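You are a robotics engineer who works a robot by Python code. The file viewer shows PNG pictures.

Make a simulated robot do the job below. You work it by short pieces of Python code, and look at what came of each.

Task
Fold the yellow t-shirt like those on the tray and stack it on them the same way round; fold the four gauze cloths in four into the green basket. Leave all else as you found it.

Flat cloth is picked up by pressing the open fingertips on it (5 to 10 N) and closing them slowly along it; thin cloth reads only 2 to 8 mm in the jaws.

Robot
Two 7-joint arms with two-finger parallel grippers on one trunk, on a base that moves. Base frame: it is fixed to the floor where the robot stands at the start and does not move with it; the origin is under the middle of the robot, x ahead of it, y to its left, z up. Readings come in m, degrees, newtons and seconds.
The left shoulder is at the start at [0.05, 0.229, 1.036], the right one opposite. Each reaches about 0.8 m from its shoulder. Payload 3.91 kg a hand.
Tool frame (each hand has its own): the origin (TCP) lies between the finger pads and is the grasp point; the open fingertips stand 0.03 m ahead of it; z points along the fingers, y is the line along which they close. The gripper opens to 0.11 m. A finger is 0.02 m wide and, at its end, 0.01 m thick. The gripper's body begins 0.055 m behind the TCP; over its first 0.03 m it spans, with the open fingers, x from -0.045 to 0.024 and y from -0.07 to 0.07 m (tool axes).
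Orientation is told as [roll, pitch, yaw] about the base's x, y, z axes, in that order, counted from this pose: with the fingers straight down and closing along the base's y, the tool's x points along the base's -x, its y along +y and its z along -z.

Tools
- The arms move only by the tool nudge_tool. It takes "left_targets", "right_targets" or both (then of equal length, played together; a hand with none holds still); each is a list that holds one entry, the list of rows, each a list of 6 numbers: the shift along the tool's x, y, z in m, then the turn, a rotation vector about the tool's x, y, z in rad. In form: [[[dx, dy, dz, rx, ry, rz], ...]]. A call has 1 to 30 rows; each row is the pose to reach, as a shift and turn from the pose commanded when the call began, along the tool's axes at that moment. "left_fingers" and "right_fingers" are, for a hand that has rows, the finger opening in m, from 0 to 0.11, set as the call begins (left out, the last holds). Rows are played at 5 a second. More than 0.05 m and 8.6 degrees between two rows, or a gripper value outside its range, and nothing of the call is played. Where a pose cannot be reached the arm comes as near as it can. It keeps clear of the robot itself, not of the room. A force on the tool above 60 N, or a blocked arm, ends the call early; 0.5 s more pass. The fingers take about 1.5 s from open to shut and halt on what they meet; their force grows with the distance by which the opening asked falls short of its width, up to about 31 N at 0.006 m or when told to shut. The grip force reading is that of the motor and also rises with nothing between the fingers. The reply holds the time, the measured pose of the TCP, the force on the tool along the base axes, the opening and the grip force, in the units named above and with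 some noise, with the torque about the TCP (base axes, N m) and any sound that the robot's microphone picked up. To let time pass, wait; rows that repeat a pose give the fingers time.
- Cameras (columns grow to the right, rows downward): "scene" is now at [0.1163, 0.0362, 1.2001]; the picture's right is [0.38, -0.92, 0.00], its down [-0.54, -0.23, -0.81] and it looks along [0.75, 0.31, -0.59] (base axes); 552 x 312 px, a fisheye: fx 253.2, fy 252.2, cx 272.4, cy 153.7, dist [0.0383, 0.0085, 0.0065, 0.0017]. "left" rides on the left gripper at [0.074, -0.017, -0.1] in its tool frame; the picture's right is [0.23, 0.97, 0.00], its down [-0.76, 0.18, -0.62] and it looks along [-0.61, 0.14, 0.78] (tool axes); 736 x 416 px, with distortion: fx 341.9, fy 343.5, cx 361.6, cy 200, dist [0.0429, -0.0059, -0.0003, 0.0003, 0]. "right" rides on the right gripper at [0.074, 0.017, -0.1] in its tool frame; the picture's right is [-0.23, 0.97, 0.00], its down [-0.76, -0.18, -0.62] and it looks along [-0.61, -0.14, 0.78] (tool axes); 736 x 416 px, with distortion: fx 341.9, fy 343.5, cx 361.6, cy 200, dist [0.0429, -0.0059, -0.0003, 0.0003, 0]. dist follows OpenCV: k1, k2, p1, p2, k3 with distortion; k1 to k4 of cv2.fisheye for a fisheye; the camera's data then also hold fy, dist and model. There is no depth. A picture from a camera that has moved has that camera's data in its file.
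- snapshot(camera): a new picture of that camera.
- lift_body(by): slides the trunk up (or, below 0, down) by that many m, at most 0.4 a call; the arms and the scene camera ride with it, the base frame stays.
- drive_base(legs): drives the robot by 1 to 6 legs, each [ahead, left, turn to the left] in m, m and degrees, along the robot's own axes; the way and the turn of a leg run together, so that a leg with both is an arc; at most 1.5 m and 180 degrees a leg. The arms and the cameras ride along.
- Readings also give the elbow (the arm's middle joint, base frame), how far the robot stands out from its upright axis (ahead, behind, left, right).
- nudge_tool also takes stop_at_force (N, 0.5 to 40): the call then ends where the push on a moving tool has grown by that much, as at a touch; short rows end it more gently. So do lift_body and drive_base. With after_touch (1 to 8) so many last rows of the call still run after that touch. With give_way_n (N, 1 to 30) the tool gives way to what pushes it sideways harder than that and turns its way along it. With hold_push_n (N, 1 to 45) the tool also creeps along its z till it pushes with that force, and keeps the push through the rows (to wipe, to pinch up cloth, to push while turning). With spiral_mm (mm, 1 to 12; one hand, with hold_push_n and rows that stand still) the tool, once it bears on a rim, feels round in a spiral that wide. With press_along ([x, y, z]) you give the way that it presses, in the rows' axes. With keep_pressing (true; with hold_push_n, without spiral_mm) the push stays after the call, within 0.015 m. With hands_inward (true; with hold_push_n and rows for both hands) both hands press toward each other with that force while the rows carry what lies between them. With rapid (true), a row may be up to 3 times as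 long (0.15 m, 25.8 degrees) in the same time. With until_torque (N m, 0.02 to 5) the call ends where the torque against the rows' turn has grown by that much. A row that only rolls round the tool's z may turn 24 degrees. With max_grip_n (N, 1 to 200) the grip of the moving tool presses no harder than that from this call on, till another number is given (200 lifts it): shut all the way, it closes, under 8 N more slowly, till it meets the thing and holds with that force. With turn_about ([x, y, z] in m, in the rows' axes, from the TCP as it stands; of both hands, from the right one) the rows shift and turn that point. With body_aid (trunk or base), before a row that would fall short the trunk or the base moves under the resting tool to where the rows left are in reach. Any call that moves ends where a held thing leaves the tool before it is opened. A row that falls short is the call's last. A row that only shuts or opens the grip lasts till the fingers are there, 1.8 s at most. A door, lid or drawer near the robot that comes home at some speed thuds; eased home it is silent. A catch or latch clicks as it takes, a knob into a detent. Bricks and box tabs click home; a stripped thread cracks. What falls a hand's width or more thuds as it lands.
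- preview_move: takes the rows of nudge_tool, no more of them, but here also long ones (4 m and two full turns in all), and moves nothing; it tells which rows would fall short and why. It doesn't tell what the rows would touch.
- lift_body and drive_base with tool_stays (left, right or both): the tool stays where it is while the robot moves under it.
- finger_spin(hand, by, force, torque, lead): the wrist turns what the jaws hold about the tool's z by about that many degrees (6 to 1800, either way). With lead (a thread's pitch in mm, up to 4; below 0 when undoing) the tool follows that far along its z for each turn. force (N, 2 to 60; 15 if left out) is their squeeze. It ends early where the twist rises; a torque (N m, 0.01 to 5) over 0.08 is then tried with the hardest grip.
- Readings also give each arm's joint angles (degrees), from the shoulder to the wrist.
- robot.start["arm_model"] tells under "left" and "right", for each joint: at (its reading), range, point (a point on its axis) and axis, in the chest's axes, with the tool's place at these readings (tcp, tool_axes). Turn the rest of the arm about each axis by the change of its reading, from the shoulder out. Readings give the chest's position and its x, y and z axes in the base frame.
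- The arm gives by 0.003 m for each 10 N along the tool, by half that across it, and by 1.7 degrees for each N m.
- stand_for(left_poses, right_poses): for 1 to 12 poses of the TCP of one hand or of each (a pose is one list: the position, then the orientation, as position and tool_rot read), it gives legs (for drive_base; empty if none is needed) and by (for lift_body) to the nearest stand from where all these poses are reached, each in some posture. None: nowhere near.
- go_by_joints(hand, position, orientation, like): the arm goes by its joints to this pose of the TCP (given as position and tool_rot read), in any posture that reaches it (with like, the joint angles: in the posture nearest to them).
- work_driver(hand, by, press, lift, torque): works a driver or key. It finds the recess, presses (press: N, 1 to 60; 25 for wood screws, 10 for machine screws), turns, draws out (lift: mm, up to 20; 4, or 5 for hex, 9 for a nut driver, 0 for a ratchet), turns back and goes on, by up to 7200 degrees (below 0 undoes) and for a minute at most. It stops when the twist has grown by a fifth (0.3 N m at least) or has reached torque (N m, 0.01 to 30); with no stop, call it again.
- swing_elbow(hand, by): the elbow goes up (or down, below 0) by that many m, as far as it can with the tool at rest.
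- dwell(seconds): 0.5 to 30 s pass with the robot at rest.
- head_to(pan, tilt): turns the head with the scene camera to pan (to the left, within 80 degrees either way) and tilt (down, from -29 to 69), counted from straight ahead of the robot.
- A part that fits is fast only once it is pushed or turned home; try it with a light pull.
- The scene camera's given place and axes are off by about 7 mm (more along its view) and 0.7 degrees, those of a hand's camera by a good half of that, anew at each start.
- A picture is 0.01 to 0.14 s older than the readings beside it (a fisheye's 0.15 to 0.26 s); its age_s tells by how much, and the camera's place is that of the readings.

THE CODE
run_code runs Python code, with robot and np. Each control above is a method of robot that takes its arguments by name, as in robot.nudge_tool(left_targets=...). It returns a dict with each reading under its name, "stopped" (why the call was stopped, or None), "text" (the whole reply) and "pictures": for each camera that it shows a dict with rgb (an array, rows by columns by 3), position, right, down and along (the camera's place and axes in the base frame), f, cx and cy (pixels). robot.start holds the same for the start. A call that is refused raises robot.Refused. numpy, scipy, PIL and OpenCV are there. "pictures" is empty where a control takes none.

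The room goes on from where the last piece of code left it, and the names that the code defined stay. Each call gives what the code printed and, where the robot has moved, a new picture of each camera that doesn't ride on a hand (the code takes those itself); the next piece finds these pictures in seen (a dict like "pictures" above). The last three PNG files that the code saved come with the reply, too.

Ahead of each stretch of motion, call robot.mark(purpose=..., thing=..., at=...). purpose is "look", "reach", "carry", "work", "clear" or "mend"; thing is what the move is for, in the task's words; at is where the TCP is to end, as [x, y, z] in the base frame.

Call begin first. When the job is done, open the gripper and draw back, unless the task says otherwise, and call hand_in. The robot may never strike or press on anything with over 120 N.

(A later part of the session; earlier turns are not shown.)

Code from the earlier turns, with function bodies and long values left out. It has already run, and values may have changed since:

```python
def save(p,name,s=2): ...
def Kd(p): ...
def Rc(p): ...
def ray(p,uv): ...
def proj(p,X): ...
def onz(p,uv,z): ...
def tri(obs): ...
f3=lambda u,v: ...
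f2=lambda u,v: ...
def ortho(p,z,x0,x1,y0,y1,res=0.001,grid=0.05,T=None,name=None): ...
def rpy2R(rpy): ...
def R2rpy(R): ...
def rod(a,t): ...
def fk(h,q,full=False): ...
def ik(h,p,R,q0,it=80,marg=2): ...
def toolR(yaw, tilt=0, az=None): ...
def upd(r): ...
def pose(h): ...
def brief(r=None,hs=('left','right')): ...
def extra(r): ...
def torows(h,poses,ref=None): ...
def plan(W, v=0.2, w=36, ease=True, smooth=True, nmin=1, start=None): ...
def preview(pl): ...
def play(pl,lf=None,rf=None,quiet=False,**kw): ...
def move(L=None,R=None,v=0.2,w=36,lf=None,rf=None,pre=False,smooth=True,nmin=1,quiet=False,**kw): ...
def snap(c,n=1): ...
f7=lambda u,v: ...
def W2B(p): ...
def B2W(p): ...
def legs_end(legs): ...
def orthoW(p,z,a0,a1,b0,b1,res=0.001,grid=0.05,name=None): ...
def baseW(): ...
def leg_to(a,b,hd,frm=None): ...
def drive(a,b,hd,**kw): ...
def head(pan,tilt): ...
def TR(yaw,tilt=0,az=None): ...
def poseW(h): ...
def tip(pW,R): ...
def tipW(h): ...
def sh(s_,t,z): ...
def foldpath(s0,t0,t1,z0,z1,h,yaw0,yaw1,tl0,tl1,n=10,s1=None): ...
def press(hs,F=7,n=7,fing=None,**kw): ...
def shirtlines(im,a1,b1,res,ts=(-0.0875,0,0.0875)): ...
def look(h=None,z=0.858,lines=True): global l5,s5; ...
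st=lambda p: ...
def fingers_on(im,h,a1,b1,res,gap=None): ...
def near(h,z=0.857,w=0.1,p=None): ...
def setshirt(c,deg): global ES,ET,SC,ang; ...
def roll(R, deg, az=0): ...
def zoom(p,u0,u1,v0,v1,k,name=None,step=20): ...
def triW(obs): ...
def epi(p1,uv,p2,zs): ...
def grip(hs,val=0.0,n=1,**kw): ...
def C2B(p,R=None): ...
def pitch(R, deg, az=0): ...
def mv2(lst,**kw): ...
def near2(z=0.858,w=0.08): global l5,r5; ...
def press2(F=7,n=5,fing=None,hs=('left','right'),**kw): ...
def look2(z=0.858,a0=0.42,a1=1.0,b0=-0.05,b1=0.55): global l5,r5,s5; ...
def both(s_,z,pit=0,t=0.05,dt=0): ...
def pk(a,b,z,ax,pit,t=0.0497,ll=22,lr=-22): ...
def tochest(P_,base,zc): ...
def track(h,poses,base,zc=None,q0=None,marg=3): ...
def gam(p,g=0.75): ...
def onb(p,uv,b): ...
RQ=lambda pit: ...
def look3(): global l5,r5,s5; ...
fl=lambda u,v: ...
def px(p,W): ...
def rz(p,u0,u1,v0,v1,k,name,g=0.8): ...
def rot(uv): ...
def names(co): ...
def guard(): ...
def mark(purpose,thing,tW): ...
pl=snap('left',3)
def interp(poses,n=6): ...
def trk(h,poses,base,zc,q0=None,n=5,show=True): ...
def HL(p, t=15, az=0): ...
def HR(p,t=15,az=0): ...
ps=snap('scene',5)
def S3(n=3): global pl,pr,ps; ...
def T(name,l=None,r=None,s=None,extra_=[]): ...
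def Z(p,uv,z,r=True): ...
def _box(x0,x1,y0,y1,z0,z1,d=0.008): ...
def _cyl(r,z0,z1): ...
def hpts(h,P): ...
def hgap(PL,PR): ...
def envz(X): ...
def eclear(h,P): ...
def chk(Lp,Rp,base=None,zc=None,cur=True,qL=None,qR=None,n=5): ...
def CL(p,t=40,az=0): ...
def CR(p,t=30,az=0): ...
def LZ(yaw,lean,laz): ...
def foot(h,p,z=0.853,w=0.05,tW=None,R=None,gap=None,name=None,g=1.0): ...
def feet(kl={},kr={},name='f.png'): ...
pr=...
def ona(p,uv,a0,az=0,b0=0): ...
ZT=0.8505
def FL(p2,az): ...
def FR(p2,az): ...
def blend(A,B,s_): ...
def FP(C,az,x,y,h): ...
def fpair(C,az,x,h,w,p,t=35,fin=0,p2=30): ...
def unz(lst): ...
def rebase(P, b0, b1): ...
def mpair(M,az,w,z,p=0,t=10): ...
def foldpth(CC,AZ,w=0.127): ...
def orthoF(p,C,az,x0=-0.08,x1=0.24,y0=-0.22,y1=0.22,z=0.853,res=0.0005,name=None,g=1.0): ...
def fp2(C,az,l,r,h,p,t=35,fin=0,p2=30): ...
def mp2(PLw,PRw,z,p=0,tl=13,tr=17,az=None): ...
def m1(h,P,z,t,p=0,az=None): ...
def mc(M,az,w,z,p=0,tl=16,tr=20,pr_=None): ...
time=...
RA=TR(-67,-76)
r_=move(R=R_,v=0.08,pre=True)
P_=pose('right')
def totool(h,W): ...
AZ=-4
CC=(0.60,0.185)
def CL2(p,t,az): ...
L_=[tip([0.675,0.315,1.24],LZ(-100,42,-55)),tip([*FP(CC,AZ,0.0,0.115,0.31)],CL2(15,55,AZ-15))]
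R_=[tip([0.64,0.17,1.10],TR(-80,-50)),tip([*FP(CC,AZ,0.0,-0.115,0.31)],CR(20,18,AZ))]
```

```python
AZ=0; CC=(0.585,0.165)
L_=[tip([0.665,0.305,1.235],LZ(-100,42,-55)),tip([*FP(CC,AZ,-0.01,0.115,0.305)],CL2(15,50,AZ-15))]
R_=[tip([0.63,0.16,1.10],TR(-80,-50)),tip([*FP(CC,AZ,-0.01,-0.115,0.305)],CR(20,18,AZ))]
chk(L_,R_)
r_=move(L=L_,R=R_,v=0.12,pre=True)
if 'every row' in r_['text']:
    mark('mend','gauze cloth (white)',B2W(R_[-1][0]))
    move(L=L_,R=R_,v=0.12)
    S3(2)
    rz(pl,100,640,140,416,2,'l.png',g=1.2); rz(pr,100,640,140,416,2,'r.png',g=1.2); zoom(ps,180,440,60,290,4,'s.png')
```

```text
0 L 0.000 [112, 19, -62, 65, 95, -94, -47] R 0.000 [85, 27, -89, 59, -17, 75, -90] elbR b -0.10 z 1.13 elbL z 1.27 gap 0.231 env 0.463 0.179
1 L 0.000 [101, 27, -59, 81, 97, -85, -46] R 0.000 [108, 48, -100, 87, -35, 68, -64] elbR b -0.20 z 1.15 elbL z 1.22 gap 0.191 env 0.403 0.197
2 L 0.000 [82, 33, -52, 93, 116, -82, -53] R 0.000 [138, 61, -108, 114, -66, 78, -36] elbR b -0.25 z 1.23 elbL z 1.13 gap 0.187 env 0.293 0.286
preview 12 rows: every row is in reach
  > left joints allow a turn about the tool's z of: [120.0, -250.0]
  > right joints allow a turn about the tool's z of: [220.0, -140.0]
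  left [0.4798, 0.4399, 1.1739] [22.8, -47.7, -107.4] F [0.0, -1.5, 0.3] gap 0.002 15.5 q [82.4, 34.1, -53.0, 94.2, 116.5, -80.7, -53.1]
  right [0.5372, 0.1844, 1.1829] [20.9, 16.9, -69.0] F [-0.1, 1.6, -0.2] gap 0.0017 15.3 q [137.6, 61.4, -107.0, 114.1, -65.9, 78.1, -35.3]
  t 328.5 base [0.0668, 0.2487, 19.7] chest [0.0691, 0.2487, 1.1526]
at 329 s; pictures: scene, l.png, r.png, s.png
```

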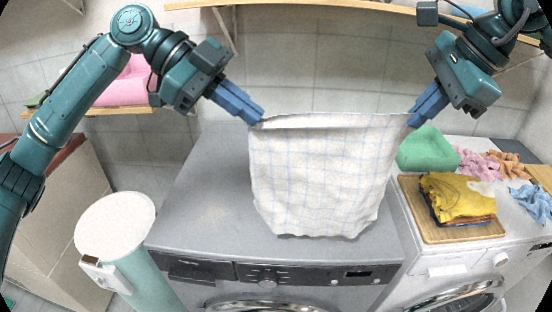

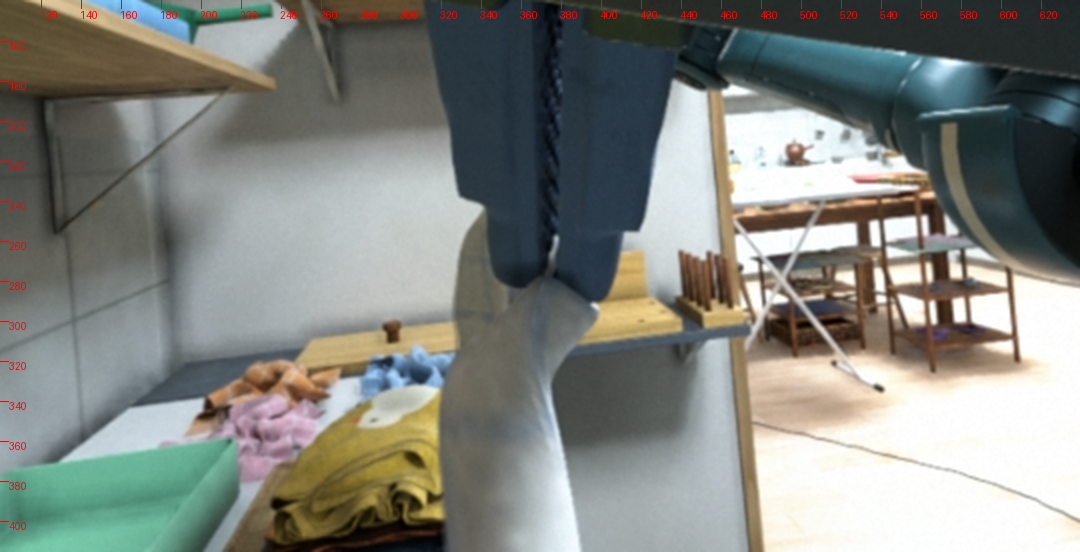

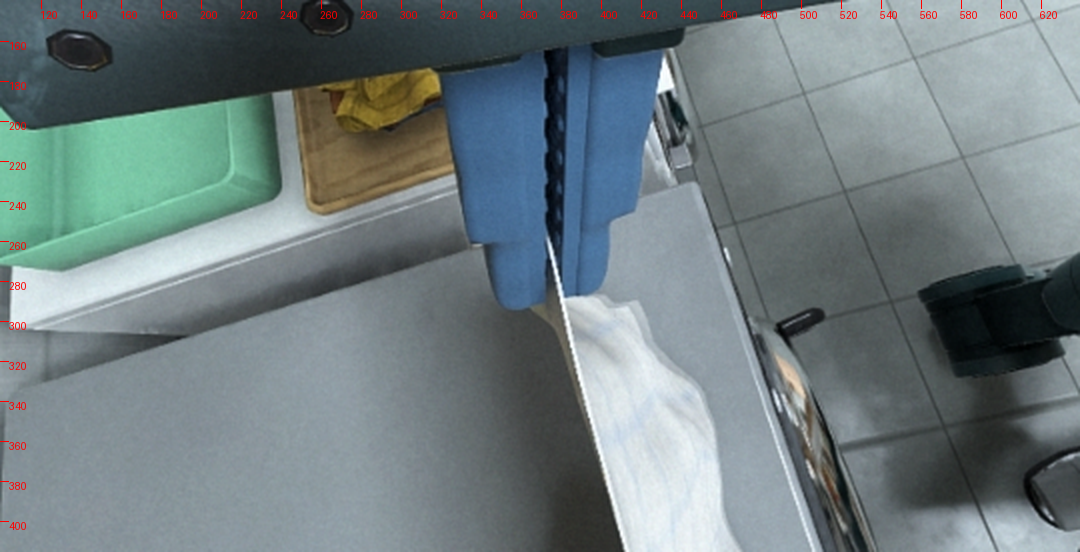

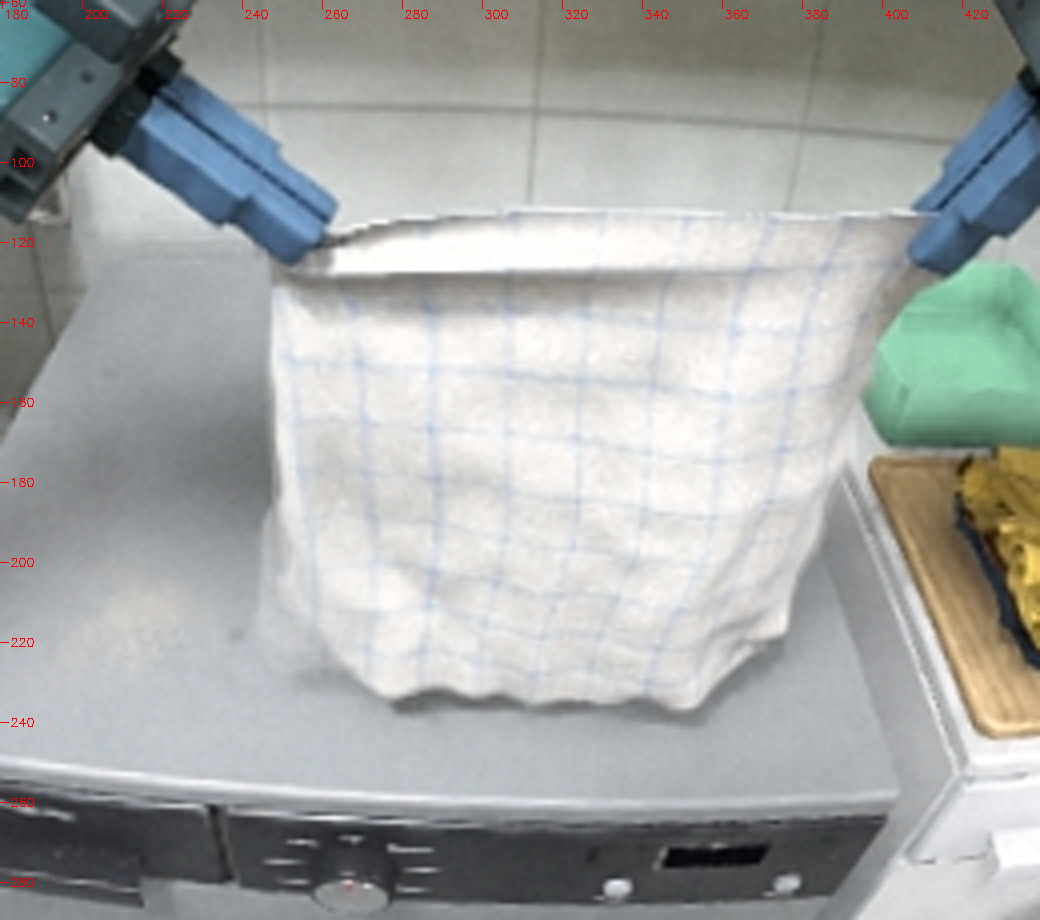

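```python
time.sleep(2.0)
S3(3)
rz(pl,200,520,200,416,4,'l.png',g=0.9); rz(pr,300,560,220,416,4,'r.png',g=1.6); zoom(ps,220,420,100,250,6,'s.png')
```

```text
at 331 s; pictures: l.png, r.png, s.png
```

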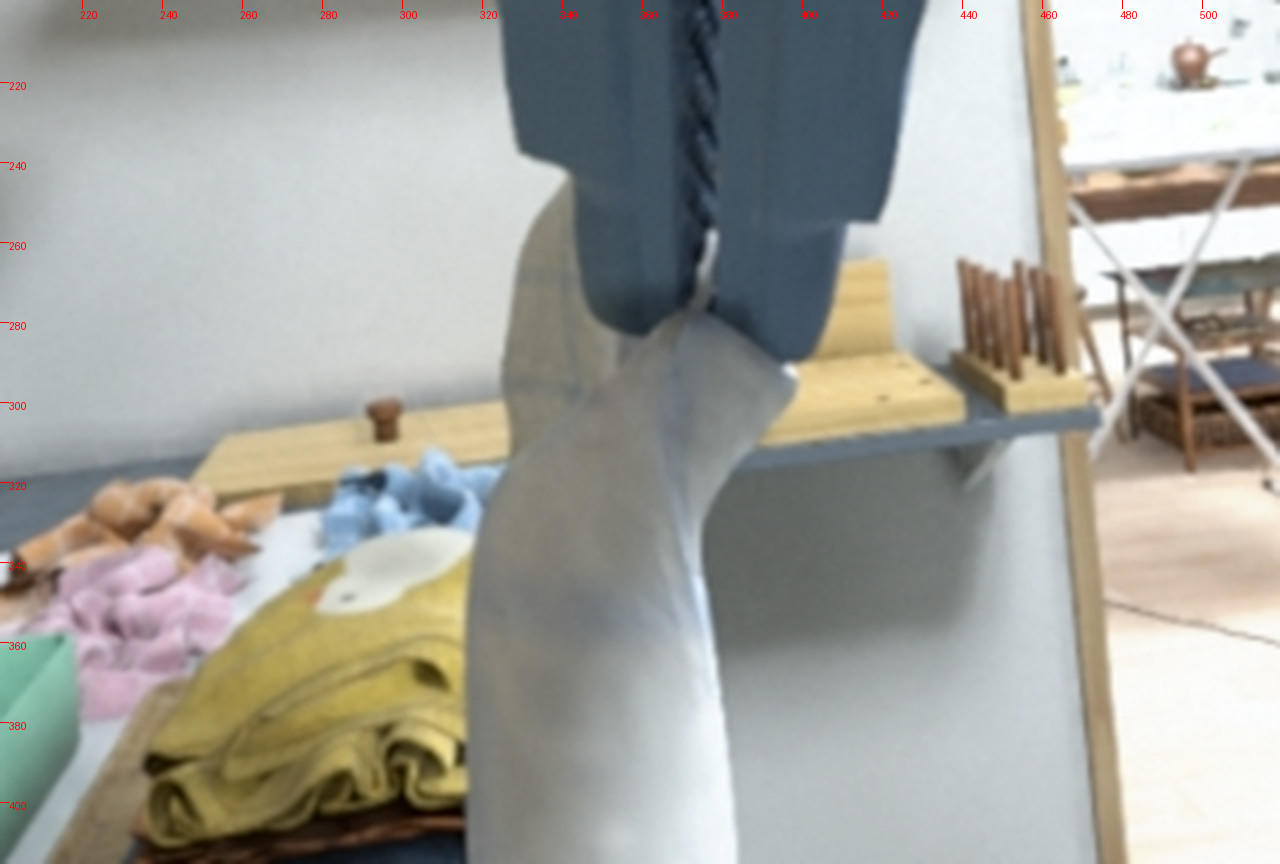

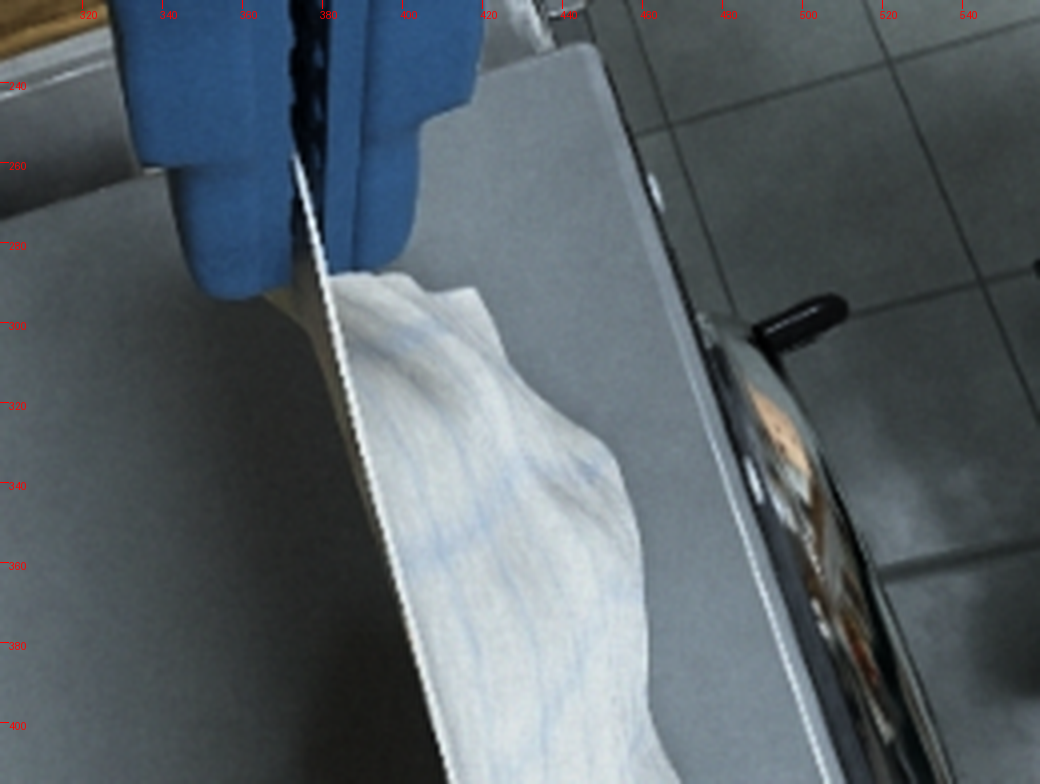

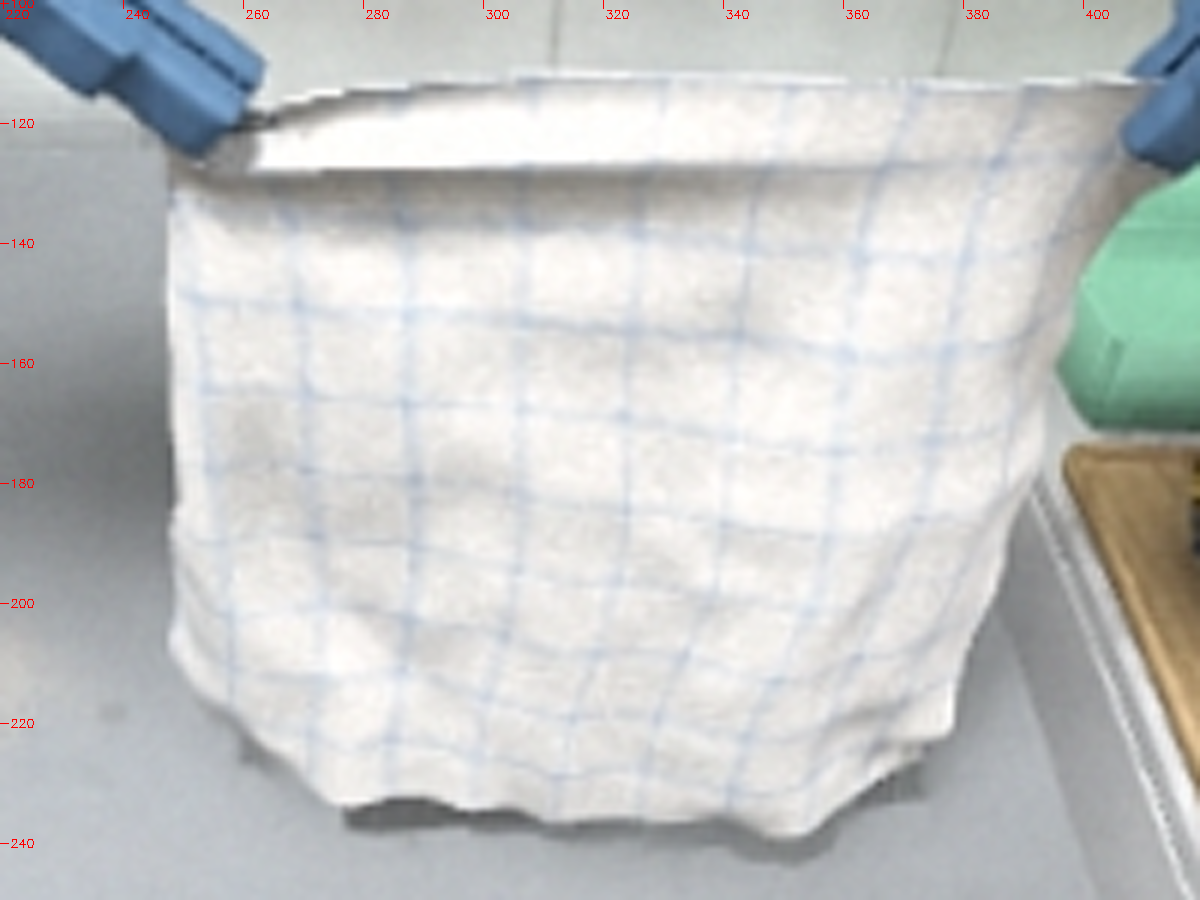

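```python
def PP(a,b,h): return [a,b,ZT+h]
bc=0.245; w=0.113
pth=[(tip(PP(0.66,0.215+w,0.31),LZ(-90,46,-70)),tip(PP(0.66,0.215-w,0.31),CR(25,18,0))),
     (tip(PP(0.735,bc+w,0.295),LZ(-75,44,-55)),tip(PP(0.735,bc-w,0.295),CR(32,18,0))),
     (tip(PP(0.70,bc+w,0.262),LZ(-70,42,-58)),tip(PP(0.70,bc-w,0.262),CR(30,18,0))),
     (tip(PP(0.63,bc+w,0.205),LZ(-65,40,-65)),tip(PP(0.63,bc-w,0.205),CR(22,18,0))),
     (tip(PP(0.555,bc+w,0.137),LZ(-60,38,-80)),tip(PP(0.555,bc-w,0.137),CR(8,16,0)))]
ret=[(tip(PP(0.60,bc+w,0.12),LZ(-45,34,-88)),tip(PP(0.60,bc-w,0.12),CR(-4,14,0))),
     (tip(PP(0.655,bc+w,0.078),LZ(-25,30,-92)),tip(PP(0.655,bc-w,0.078),CR(-12,12,0))),
     (tip(PP(0.695,bc+w,0.012),LZ(-10,26,-95)),tip(PP(0.695,bc-w,0.012),CR(-16,8,0)))]
pick=[(tip(PP(0.62,0.25,0.08),TR(-5,5)),tip(PP(0.70,0.11,0.06),TR(-150,0))),(tip(PP(0.575,0.115,0.002),TR(0,1)),tip(PP(0.695,0.115,0.002),TR(-180,1)))]
chk(*unz(pth+ret+pick))
```

```text
0 L 0.000 [83, 34, -53, 94, 116, -81, -53] R 0.000 [137, 61, -107, 114, -66, 78, -35] elbR b -0.25 z 1.27 elbL z 1.13 gap 0.208 env 0.292 0.358
1 L 0.000 [89, 35, -58, 85, 105, -79, -42] R 0.000 [131, 47, -108, 100, -71, 70, -38] elbR b -0.24 z 1.28 elbL z 1.14 gap 0.193 env 0.297 0.341
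2 L 0.000 [91, 31, -62, 74, 96, -75, -37] R 0.000 [125, 38, -109, 89, -77, 60, -40] elbR b -0.19 z 1.29 elbL z 1.16 gap 0.164 env 0.304 0.314
3 L 0.000 [88, 36, -63, 84, 97, -75, -28] R 0.000 [125, 42, -111, 99, -80, 59, -34] elbR b -0.18 z 1.29 elbL z 1.15 gap 0.160 env 0.277 0.284
4 L 0.000 [80, 46, -64, 101, 98, -72, -17] R 0.000 [125, 47, -114, 112, -80, 58, -25] elbR b -0.20 z 1.27 elbL z 1.12 gap 0.160 env 0.230 0.240
5 L 0.000 [72, 53, -66, 112, 102, -69, -10] R 0.000 [121, 48, -117, 120, -76, 60, -19] elbR b -0.20 z 1.26 elbL z 1.10 gap 0.158 env 0.175 0.202
6 L 0.000 [75, 43, -69, 96, 103, -76, -1] R 0.000 [113, 40, -115, 99, -63, 68, -34] elbR b -0.19 z 1.24 elbL z 1.10 gap 0.141 env 0.153 0.186
7 L 0.000 [76, 33, -74, 77, 102, -78, 10] R 0.000 [103, 29, -115, 74, -56, 76, -47] elbR b -0.15 z 1.21 elbL z 1.09 gap 0.125 env 0.114 0.135
8 L 0.000 [75, 23, -78, 58, 99, -77, 16] R 0.000 [92, 16, -116, 49, -56, 82, -58] elbR b -0.10 z 1.15 elbL z 1.08 gap 0.112 env 0.056 0.067
9 L 0.000 [89, 10, -89, 82, 85, -88, 61] R 0.000 [109, 21, -129, 73, -61, 67, 14] elbR b -0.08 z 1.17 elbL z 1.09 gap 0.013 env 0.078 0.083
10 L 0.000 [81, -13, -94, 63, 82, -84, 72] R 0.000 [105, 18, -134, 71, -59, 61, 44] elbR b -0.07 z 1.21 elbL z 1.10 gap 0.002 env 0.086 0.086
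at 331 s; pictures: none, as the robot has not moved
```

```python
L_,R_=unz(pth)
r_=move(L=L_,R=R_,v=0.1,pre=True)
if 'every row' in r_['text']:
    mark('work','gauze cloth (white)',B2W(L_[-1][0]))
    move(L=L_,R=R_,v=0.1)
    S3()
    rz(pl,0,736,100,416,2,'l.png',g=1.3); rz(pr,0,736,100,416,2,'r.png',g=1.3); zoom(ps,180,400,130,280,5,'s.png')
```

```text
preview 22 rows: every row is in reach
  > left joints allow a turn about the tool's z of: [160.0, -180.0]
  > right joints allow a turn about the tool's z of: [200.0, -150.0]
  left [0.4374, 0.5052, 1.0113] [-14.8, -35.2, -40.7] F [-0.3, 0.0, 0.2] gap 0.002 15.1 q [71.7, 53.1, -65.8, 112.3, 101.7, -69.5, -10.2]
  right [0.5003, 0.2591, 1.0159] [8.2, 15.6, -72.7] F [0.6, 0.0, -0.1] gap 0.0017 15.5 q [120.1, 47.9, -116.4, 120.7, -76.8, 60.1, -19.1]
  t 336.2 base [0.0668, 0.2487, 19.7] chest [0.0688, 0.2488, 1.1532]
at 336 s; pictures: scene, l.png, r.png, s.png
```

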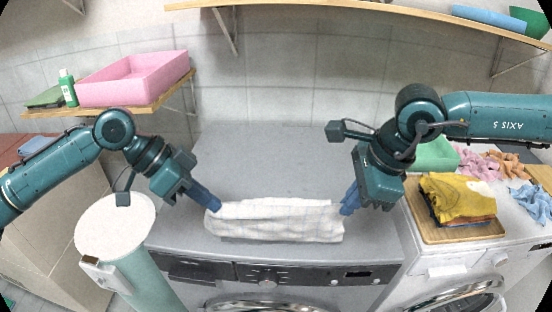

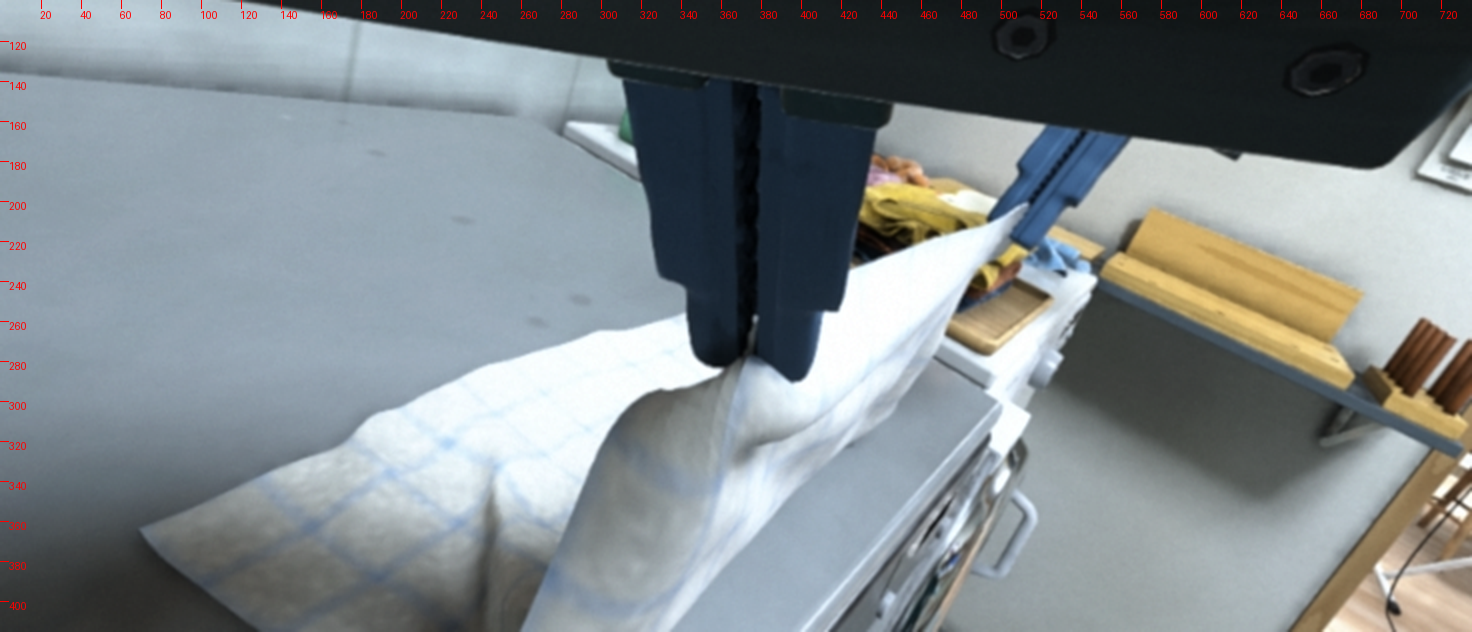

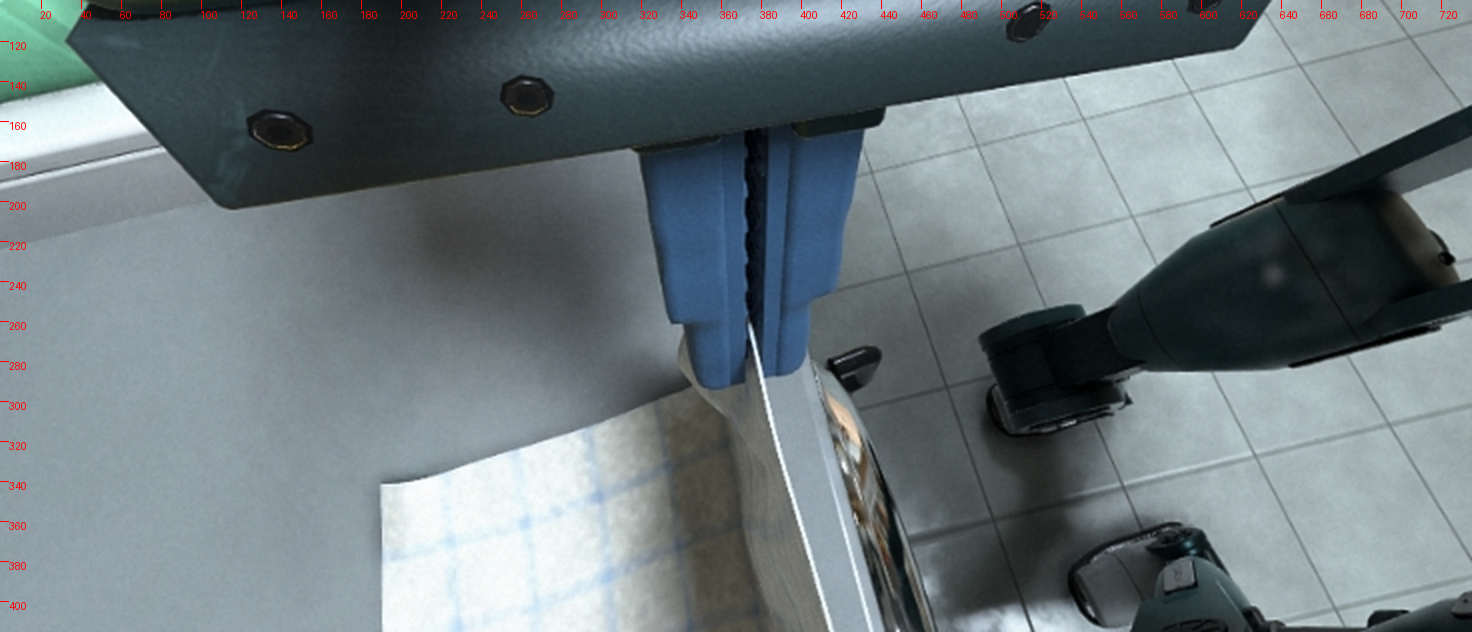

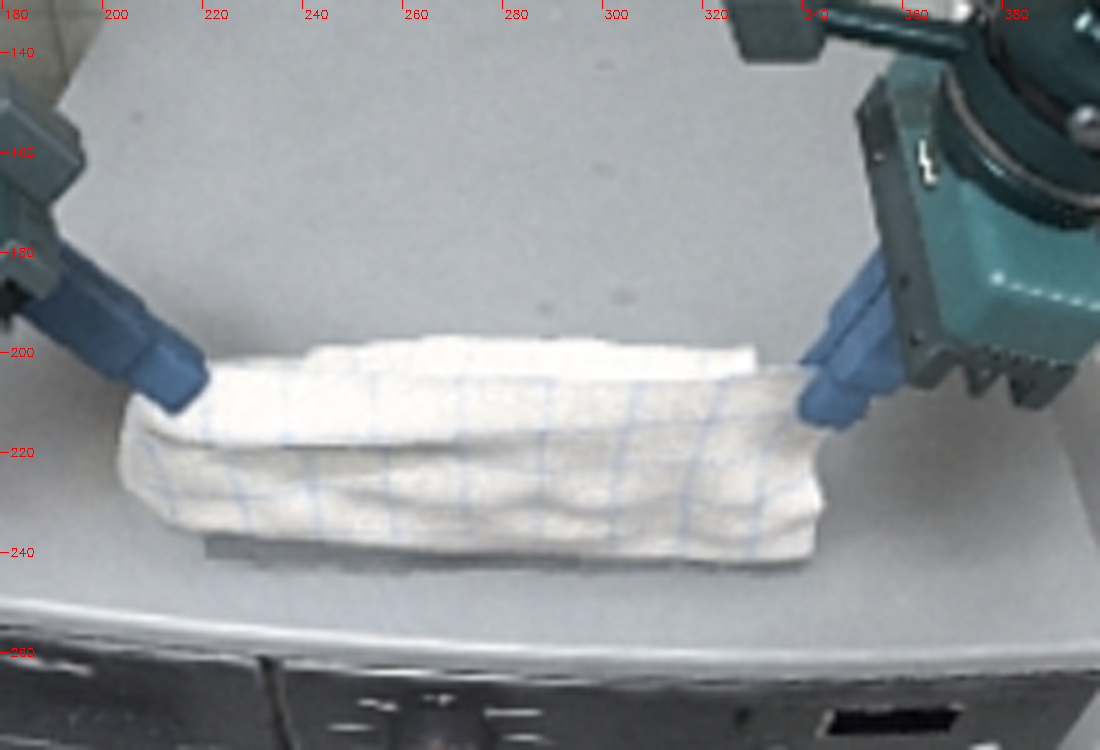

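```python
print('L corner',Z(pl,(69,364),0.853),'R corner',Z(pr,(190,341),0.853),Z(ps,(330.5,198.7),0.853,False))
T('Rc',r=(190,341),s=(330.5,198.7))
for uv in [(223,335),(257,324),(294,313),(329,300)]: print(Z(pr,uv,0.853))
for uv in [(100,395),(130,415),(130,340),(185,308),(240,283),(297,265)]: print(Z(pl,uv,0.853))
print(tipW('left'),tipW('right'))
```

```text
L corner [0.6888 0.4159 0.853 ] R corner [0.7109 0.122  0.853 ] [0.7234 0.1208 0.853 ]
Rc [0.695  0.1269 0.8811] [0.0006, 0.0006]
[0.6848 0.1236 0.853 ]
[0.6573 0.1215 0.853 ]
[0.6269 0.12   0.853 ]
[0.5974 0.1164 0.853 ]
[0.6585 0.4104 0.853 ]
[0.6377 0.4035 0.853 ]
[0.6923 0.3845 0.853 ]
[0.7078 0.3418 0.853 ]
[0.7205 0.2849 0.853 ]
[0.7265 0.2076 0.853 ]
[0.5551 0.3586 0.9876] [0.5538 0.1309 0.9873]
at 336 s; pictures: none, as the robot has not moved
```

```python
ret=[(tip(PP(0.595,0.362,0.12),LZ(-45,34,-88)),tip(PP(0.598,0.135,0.12),CR(-4,14,0))),
     (tip(PP(0.645,0.368,0.076),LZ(-25,30,-92)),tip(PP(0.652,0.141,0.076),CR(-13,12,0))),
     (tip(PP(0.676,0.372,0.024),LZ(-10,26,-95)),tip(PP(0.688,0.146,0.024),CR(-20,8,0)))]
L_,R_=unz(ret); chk(L_,R_)
r_=move(L=L_,R=R_,v=0.1,pre=True)
if 'every row' in r_['text']:
    mark('work','gauze cloth (white)',B2W(L_[-1][0]))
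    move(L=L_,R=R_,v=0.1)
    S3()
    rz(pl,160,600,140,416,3,'l.png',g=1.3); rz(pr,160,600,140,416,3,'r.png',g=1.3); orthoW(ps,0.855,0.52,0.80,0.05,0.48,res=0.0004,name='o.png')
```

```text
0 L 0.000 [72, 53, -66, 112, 102, -70, -10] R 0.000 [120, 48, -116, 120, -77, 60, -19] elbR b -0.20 z 1.26 elbL z 1.10 gap 0.159 env 0.175 0.202
1 L 0.000 [75, 45, -69, 97, 104, -76, -1] R 0.000 [112, 39, -115, 100, -63, 68, -33] elbR b -0.19 z 1.24 elbL z 1.10 gap 0.142 env 0.153 0.186
2 L 0.000 [76, 36, -74, 80, 102, -78, 11] R 0.000 [102, 28, -114, 74, -56, 77, -46] elbR b -0.15 z 1.20 elbL z 1.09 gap 0.127 env 0.112 0.132
3 L 0.000 [75, 28, -78, 66, 99, -78, 19] R 0.000 [91, 13, -115, 44, -53, 87, -59] elbR b -0.09 z 1.15 elbL z 1.08 gap 0.113 env 0.068 0.073
preview 11 rows: every row is in reach
  > left joints allow a turn about the tool's z of: [190.0, -150.0]
  > right joints allow a turn about the tool's z of: [240.0, -110.0]
  left [0.5568, 0.5456, 0.9013] [-26.0, -2.6, 5.7] F [-0.6, 0.4, 0.3] gap 0.002 15.0 q [74.4, 29.2, -77.7, 67.6, 99.1, -77.0, 19.6]
  right [0.6386, 0.3162, 0.9021] [-20.1, 7.6, -77.6] F [0.6, 0.1, -0.2] gap 0.0017 15.1 q [91.2, 13.1, -113.9, 44.2, -54.3, 87.4, -58.4]
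  t 339.0 base [0.0668, 0.2487, 19.7] chest [0.0687, 0.2489, 1.1533]
at 339 s; pictures: scene, l.png, r.png, o.png
```

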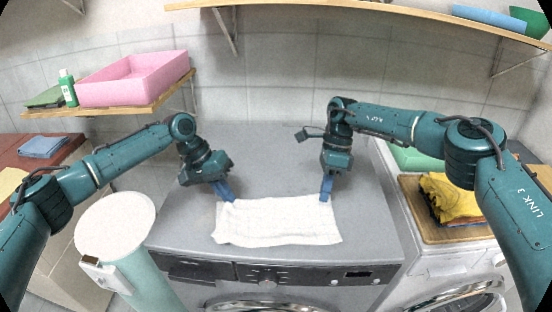

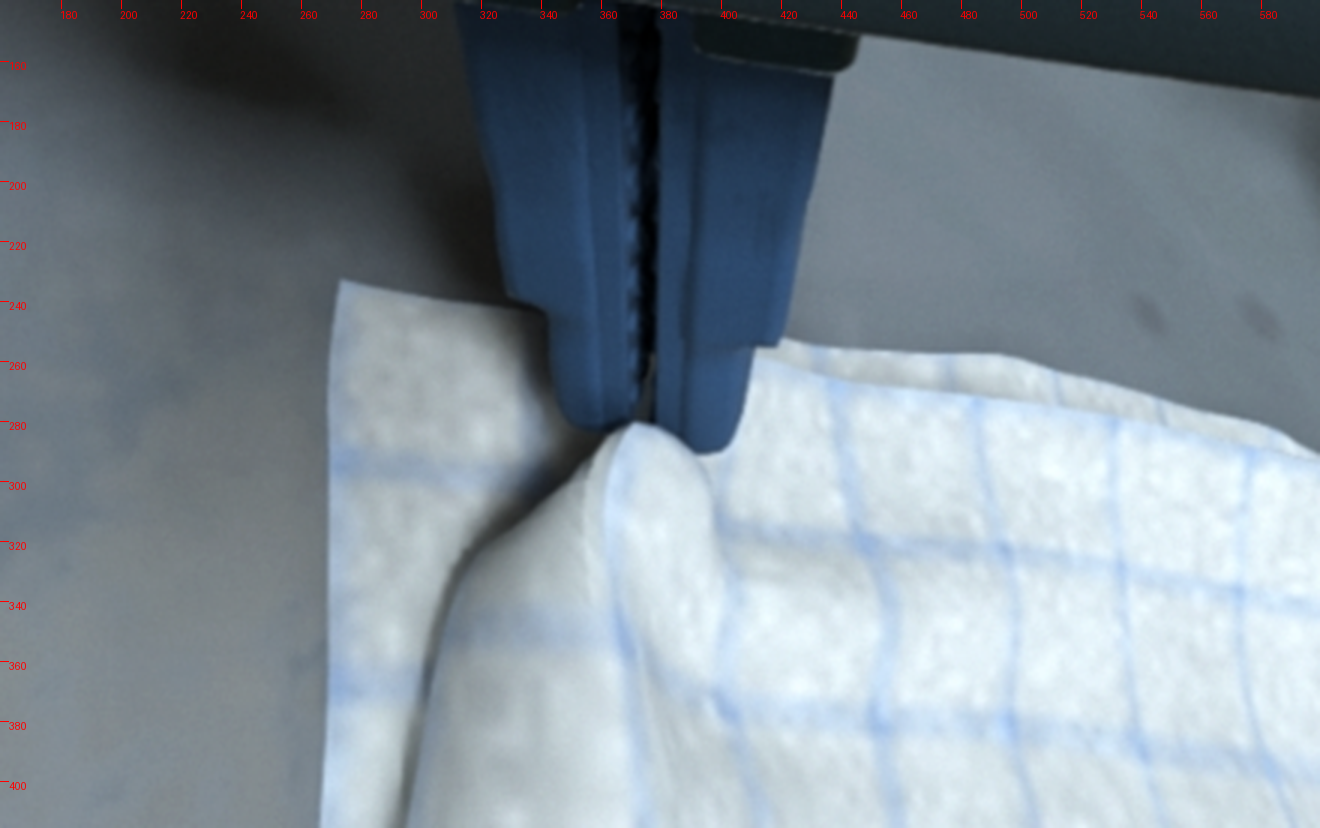

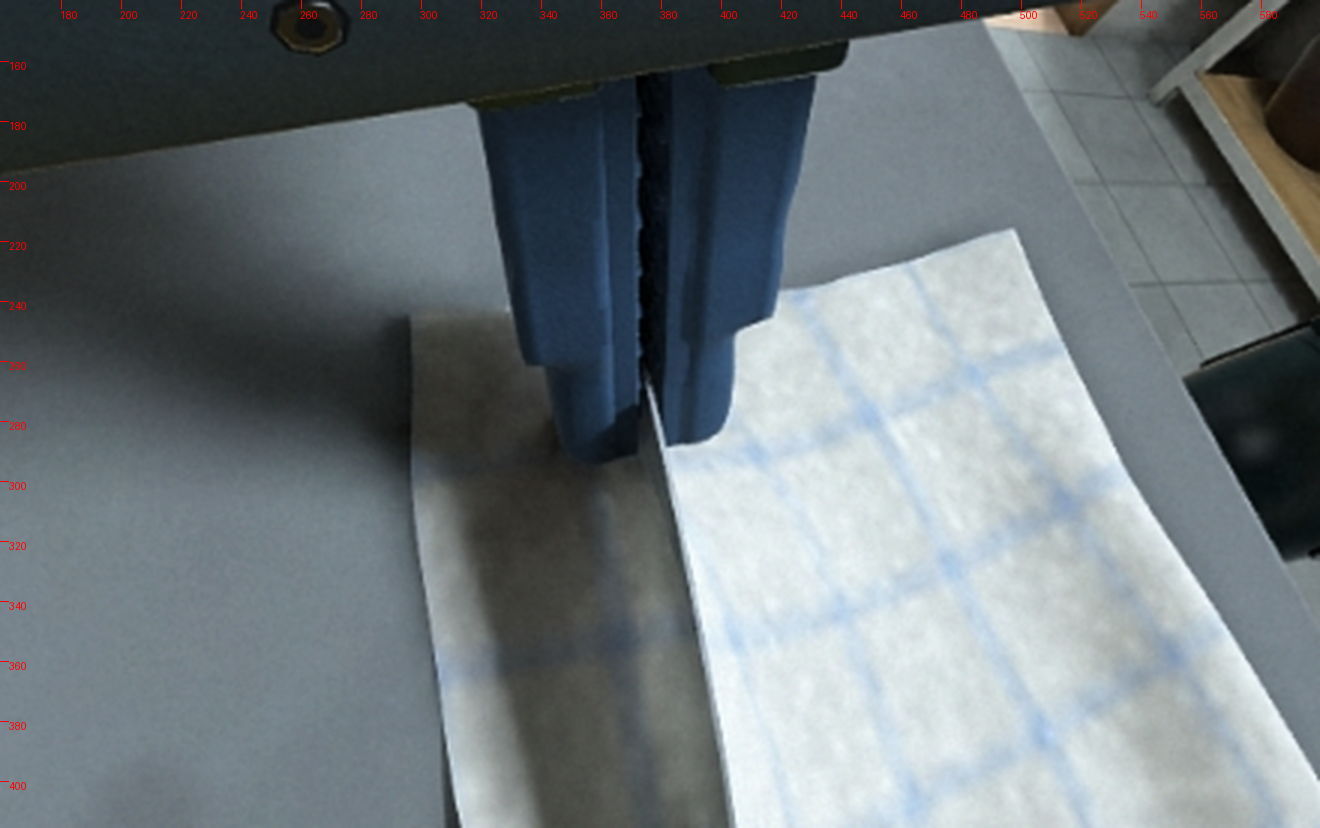

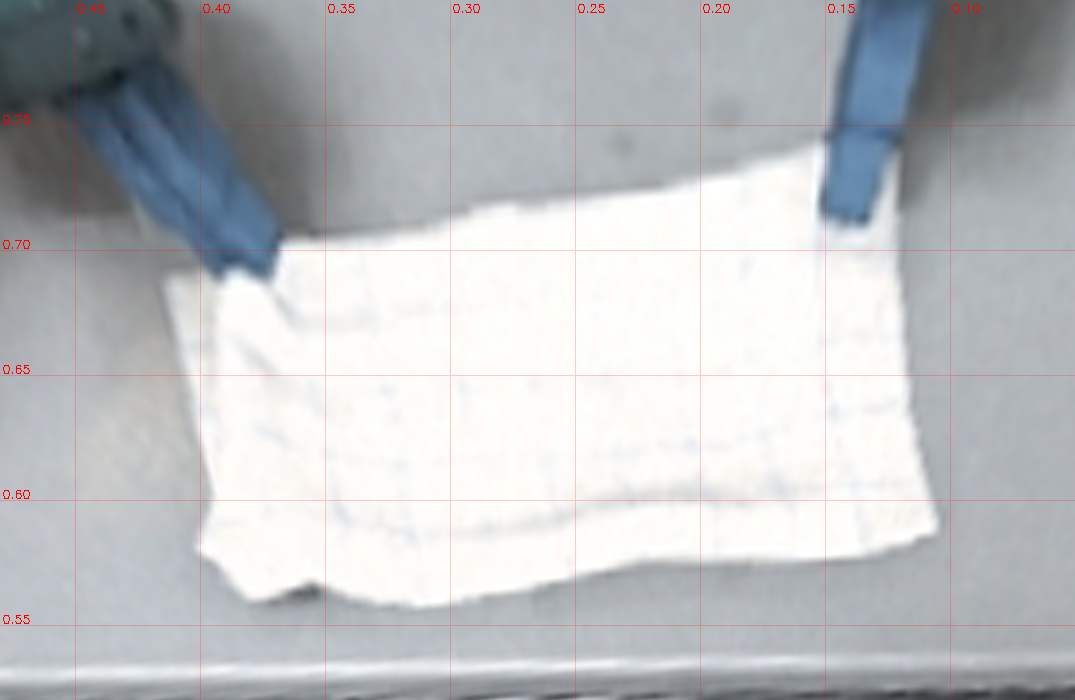

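```python
print('Rc',Z(pr,(296,245),0.853),'Lc',Z(pl,(273,234),0.853),'fold R',Z(pr,(498,217),0.856))
L_=[tip(PP(0.677,0.373,0.028),LZ(-8,5,-95)),tip(PP(0.678,0.374,0.022),LZ(-6,-16,-95))]
R_=[tip(PP(0.693,0.146,0.022),CR(-21,8,0)),tip(PP(0.698,0.146,0.016),CR(-22,8,0))]
chk(L_,R_)
r_=move(L=L_,R=R_,v=0.06,w=30,pre=True)
if 'every row' in r_['text']:
    move(L=L_,R=R_,v=0.06,w=30)
    S3()
    rz(pl,160,600,140,416,3,'l.png',g=1.3); rz(pr,160,600,140,416,3,'r.png',g=1.3); zoom(ps,190,360,150,260,7,'s.png')
```

```text
Rc [0.7143 0.123  0.853 ] Lc [0.6901 0.4146 0.853 ] fold R [0.5787 0.1075 0.856 ]
0 L 0.000 [75, 29, -78, 67, 99, -77, 19] R 0.000 [91, 13, -114, 43, -54, 88, -59] elbR b -0.03 z 1.15 elbL z 1.08 gap 0.113 env 0.068 0.073
1 L 0.000 [82, 22, -87, 68, 87, -84, 33] R 0.000 [90, 11, -114, 38, -54, 90, -61] elbR b -0.02 z 1.14 elbL z 1.09 gap 0.081 env 0.076 0.069
2 L 0.000 [86, 11, -97, 64, 78, -93, 43] R 0.000 [88, 7, -114, 30, -53, 93, -64] elbR b -0.01 z 1.13 elbL z 1.12 gap 0.044 env 0.084 0.062
preview 9 rows: every row is in reach
  > left joints allow a turn about the tool's z of: [210.0, -130.0]
  > right joints allow a turn about the tool's z of: [240.0, -110.0]
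  left [0.5613, 0.5274, 0.9016] [16.0, 0.6, 8.8] F [-0.6, 0.7, 0.3] gap 0.002 14.9 q [85.4, 11.5, -96.1, 64.7, 77.6, -93.1, 43.0]
  right [0.6501, 0.3182, 0.8942] [-22.2, 7.3, -78.4] F [0.2, -0.4, -0.3] gap 0.0017 15.6 q [87.9, 7.8, -113.5, 31.3, -53.6, 92.3, -63.6]
  t 341.3 base [0.0668, 0.2487, 19.7] chest [0.0689, 0.2487, 1.1542]
at 341 s; pictures: scene, l.png, r.png, s.png
```

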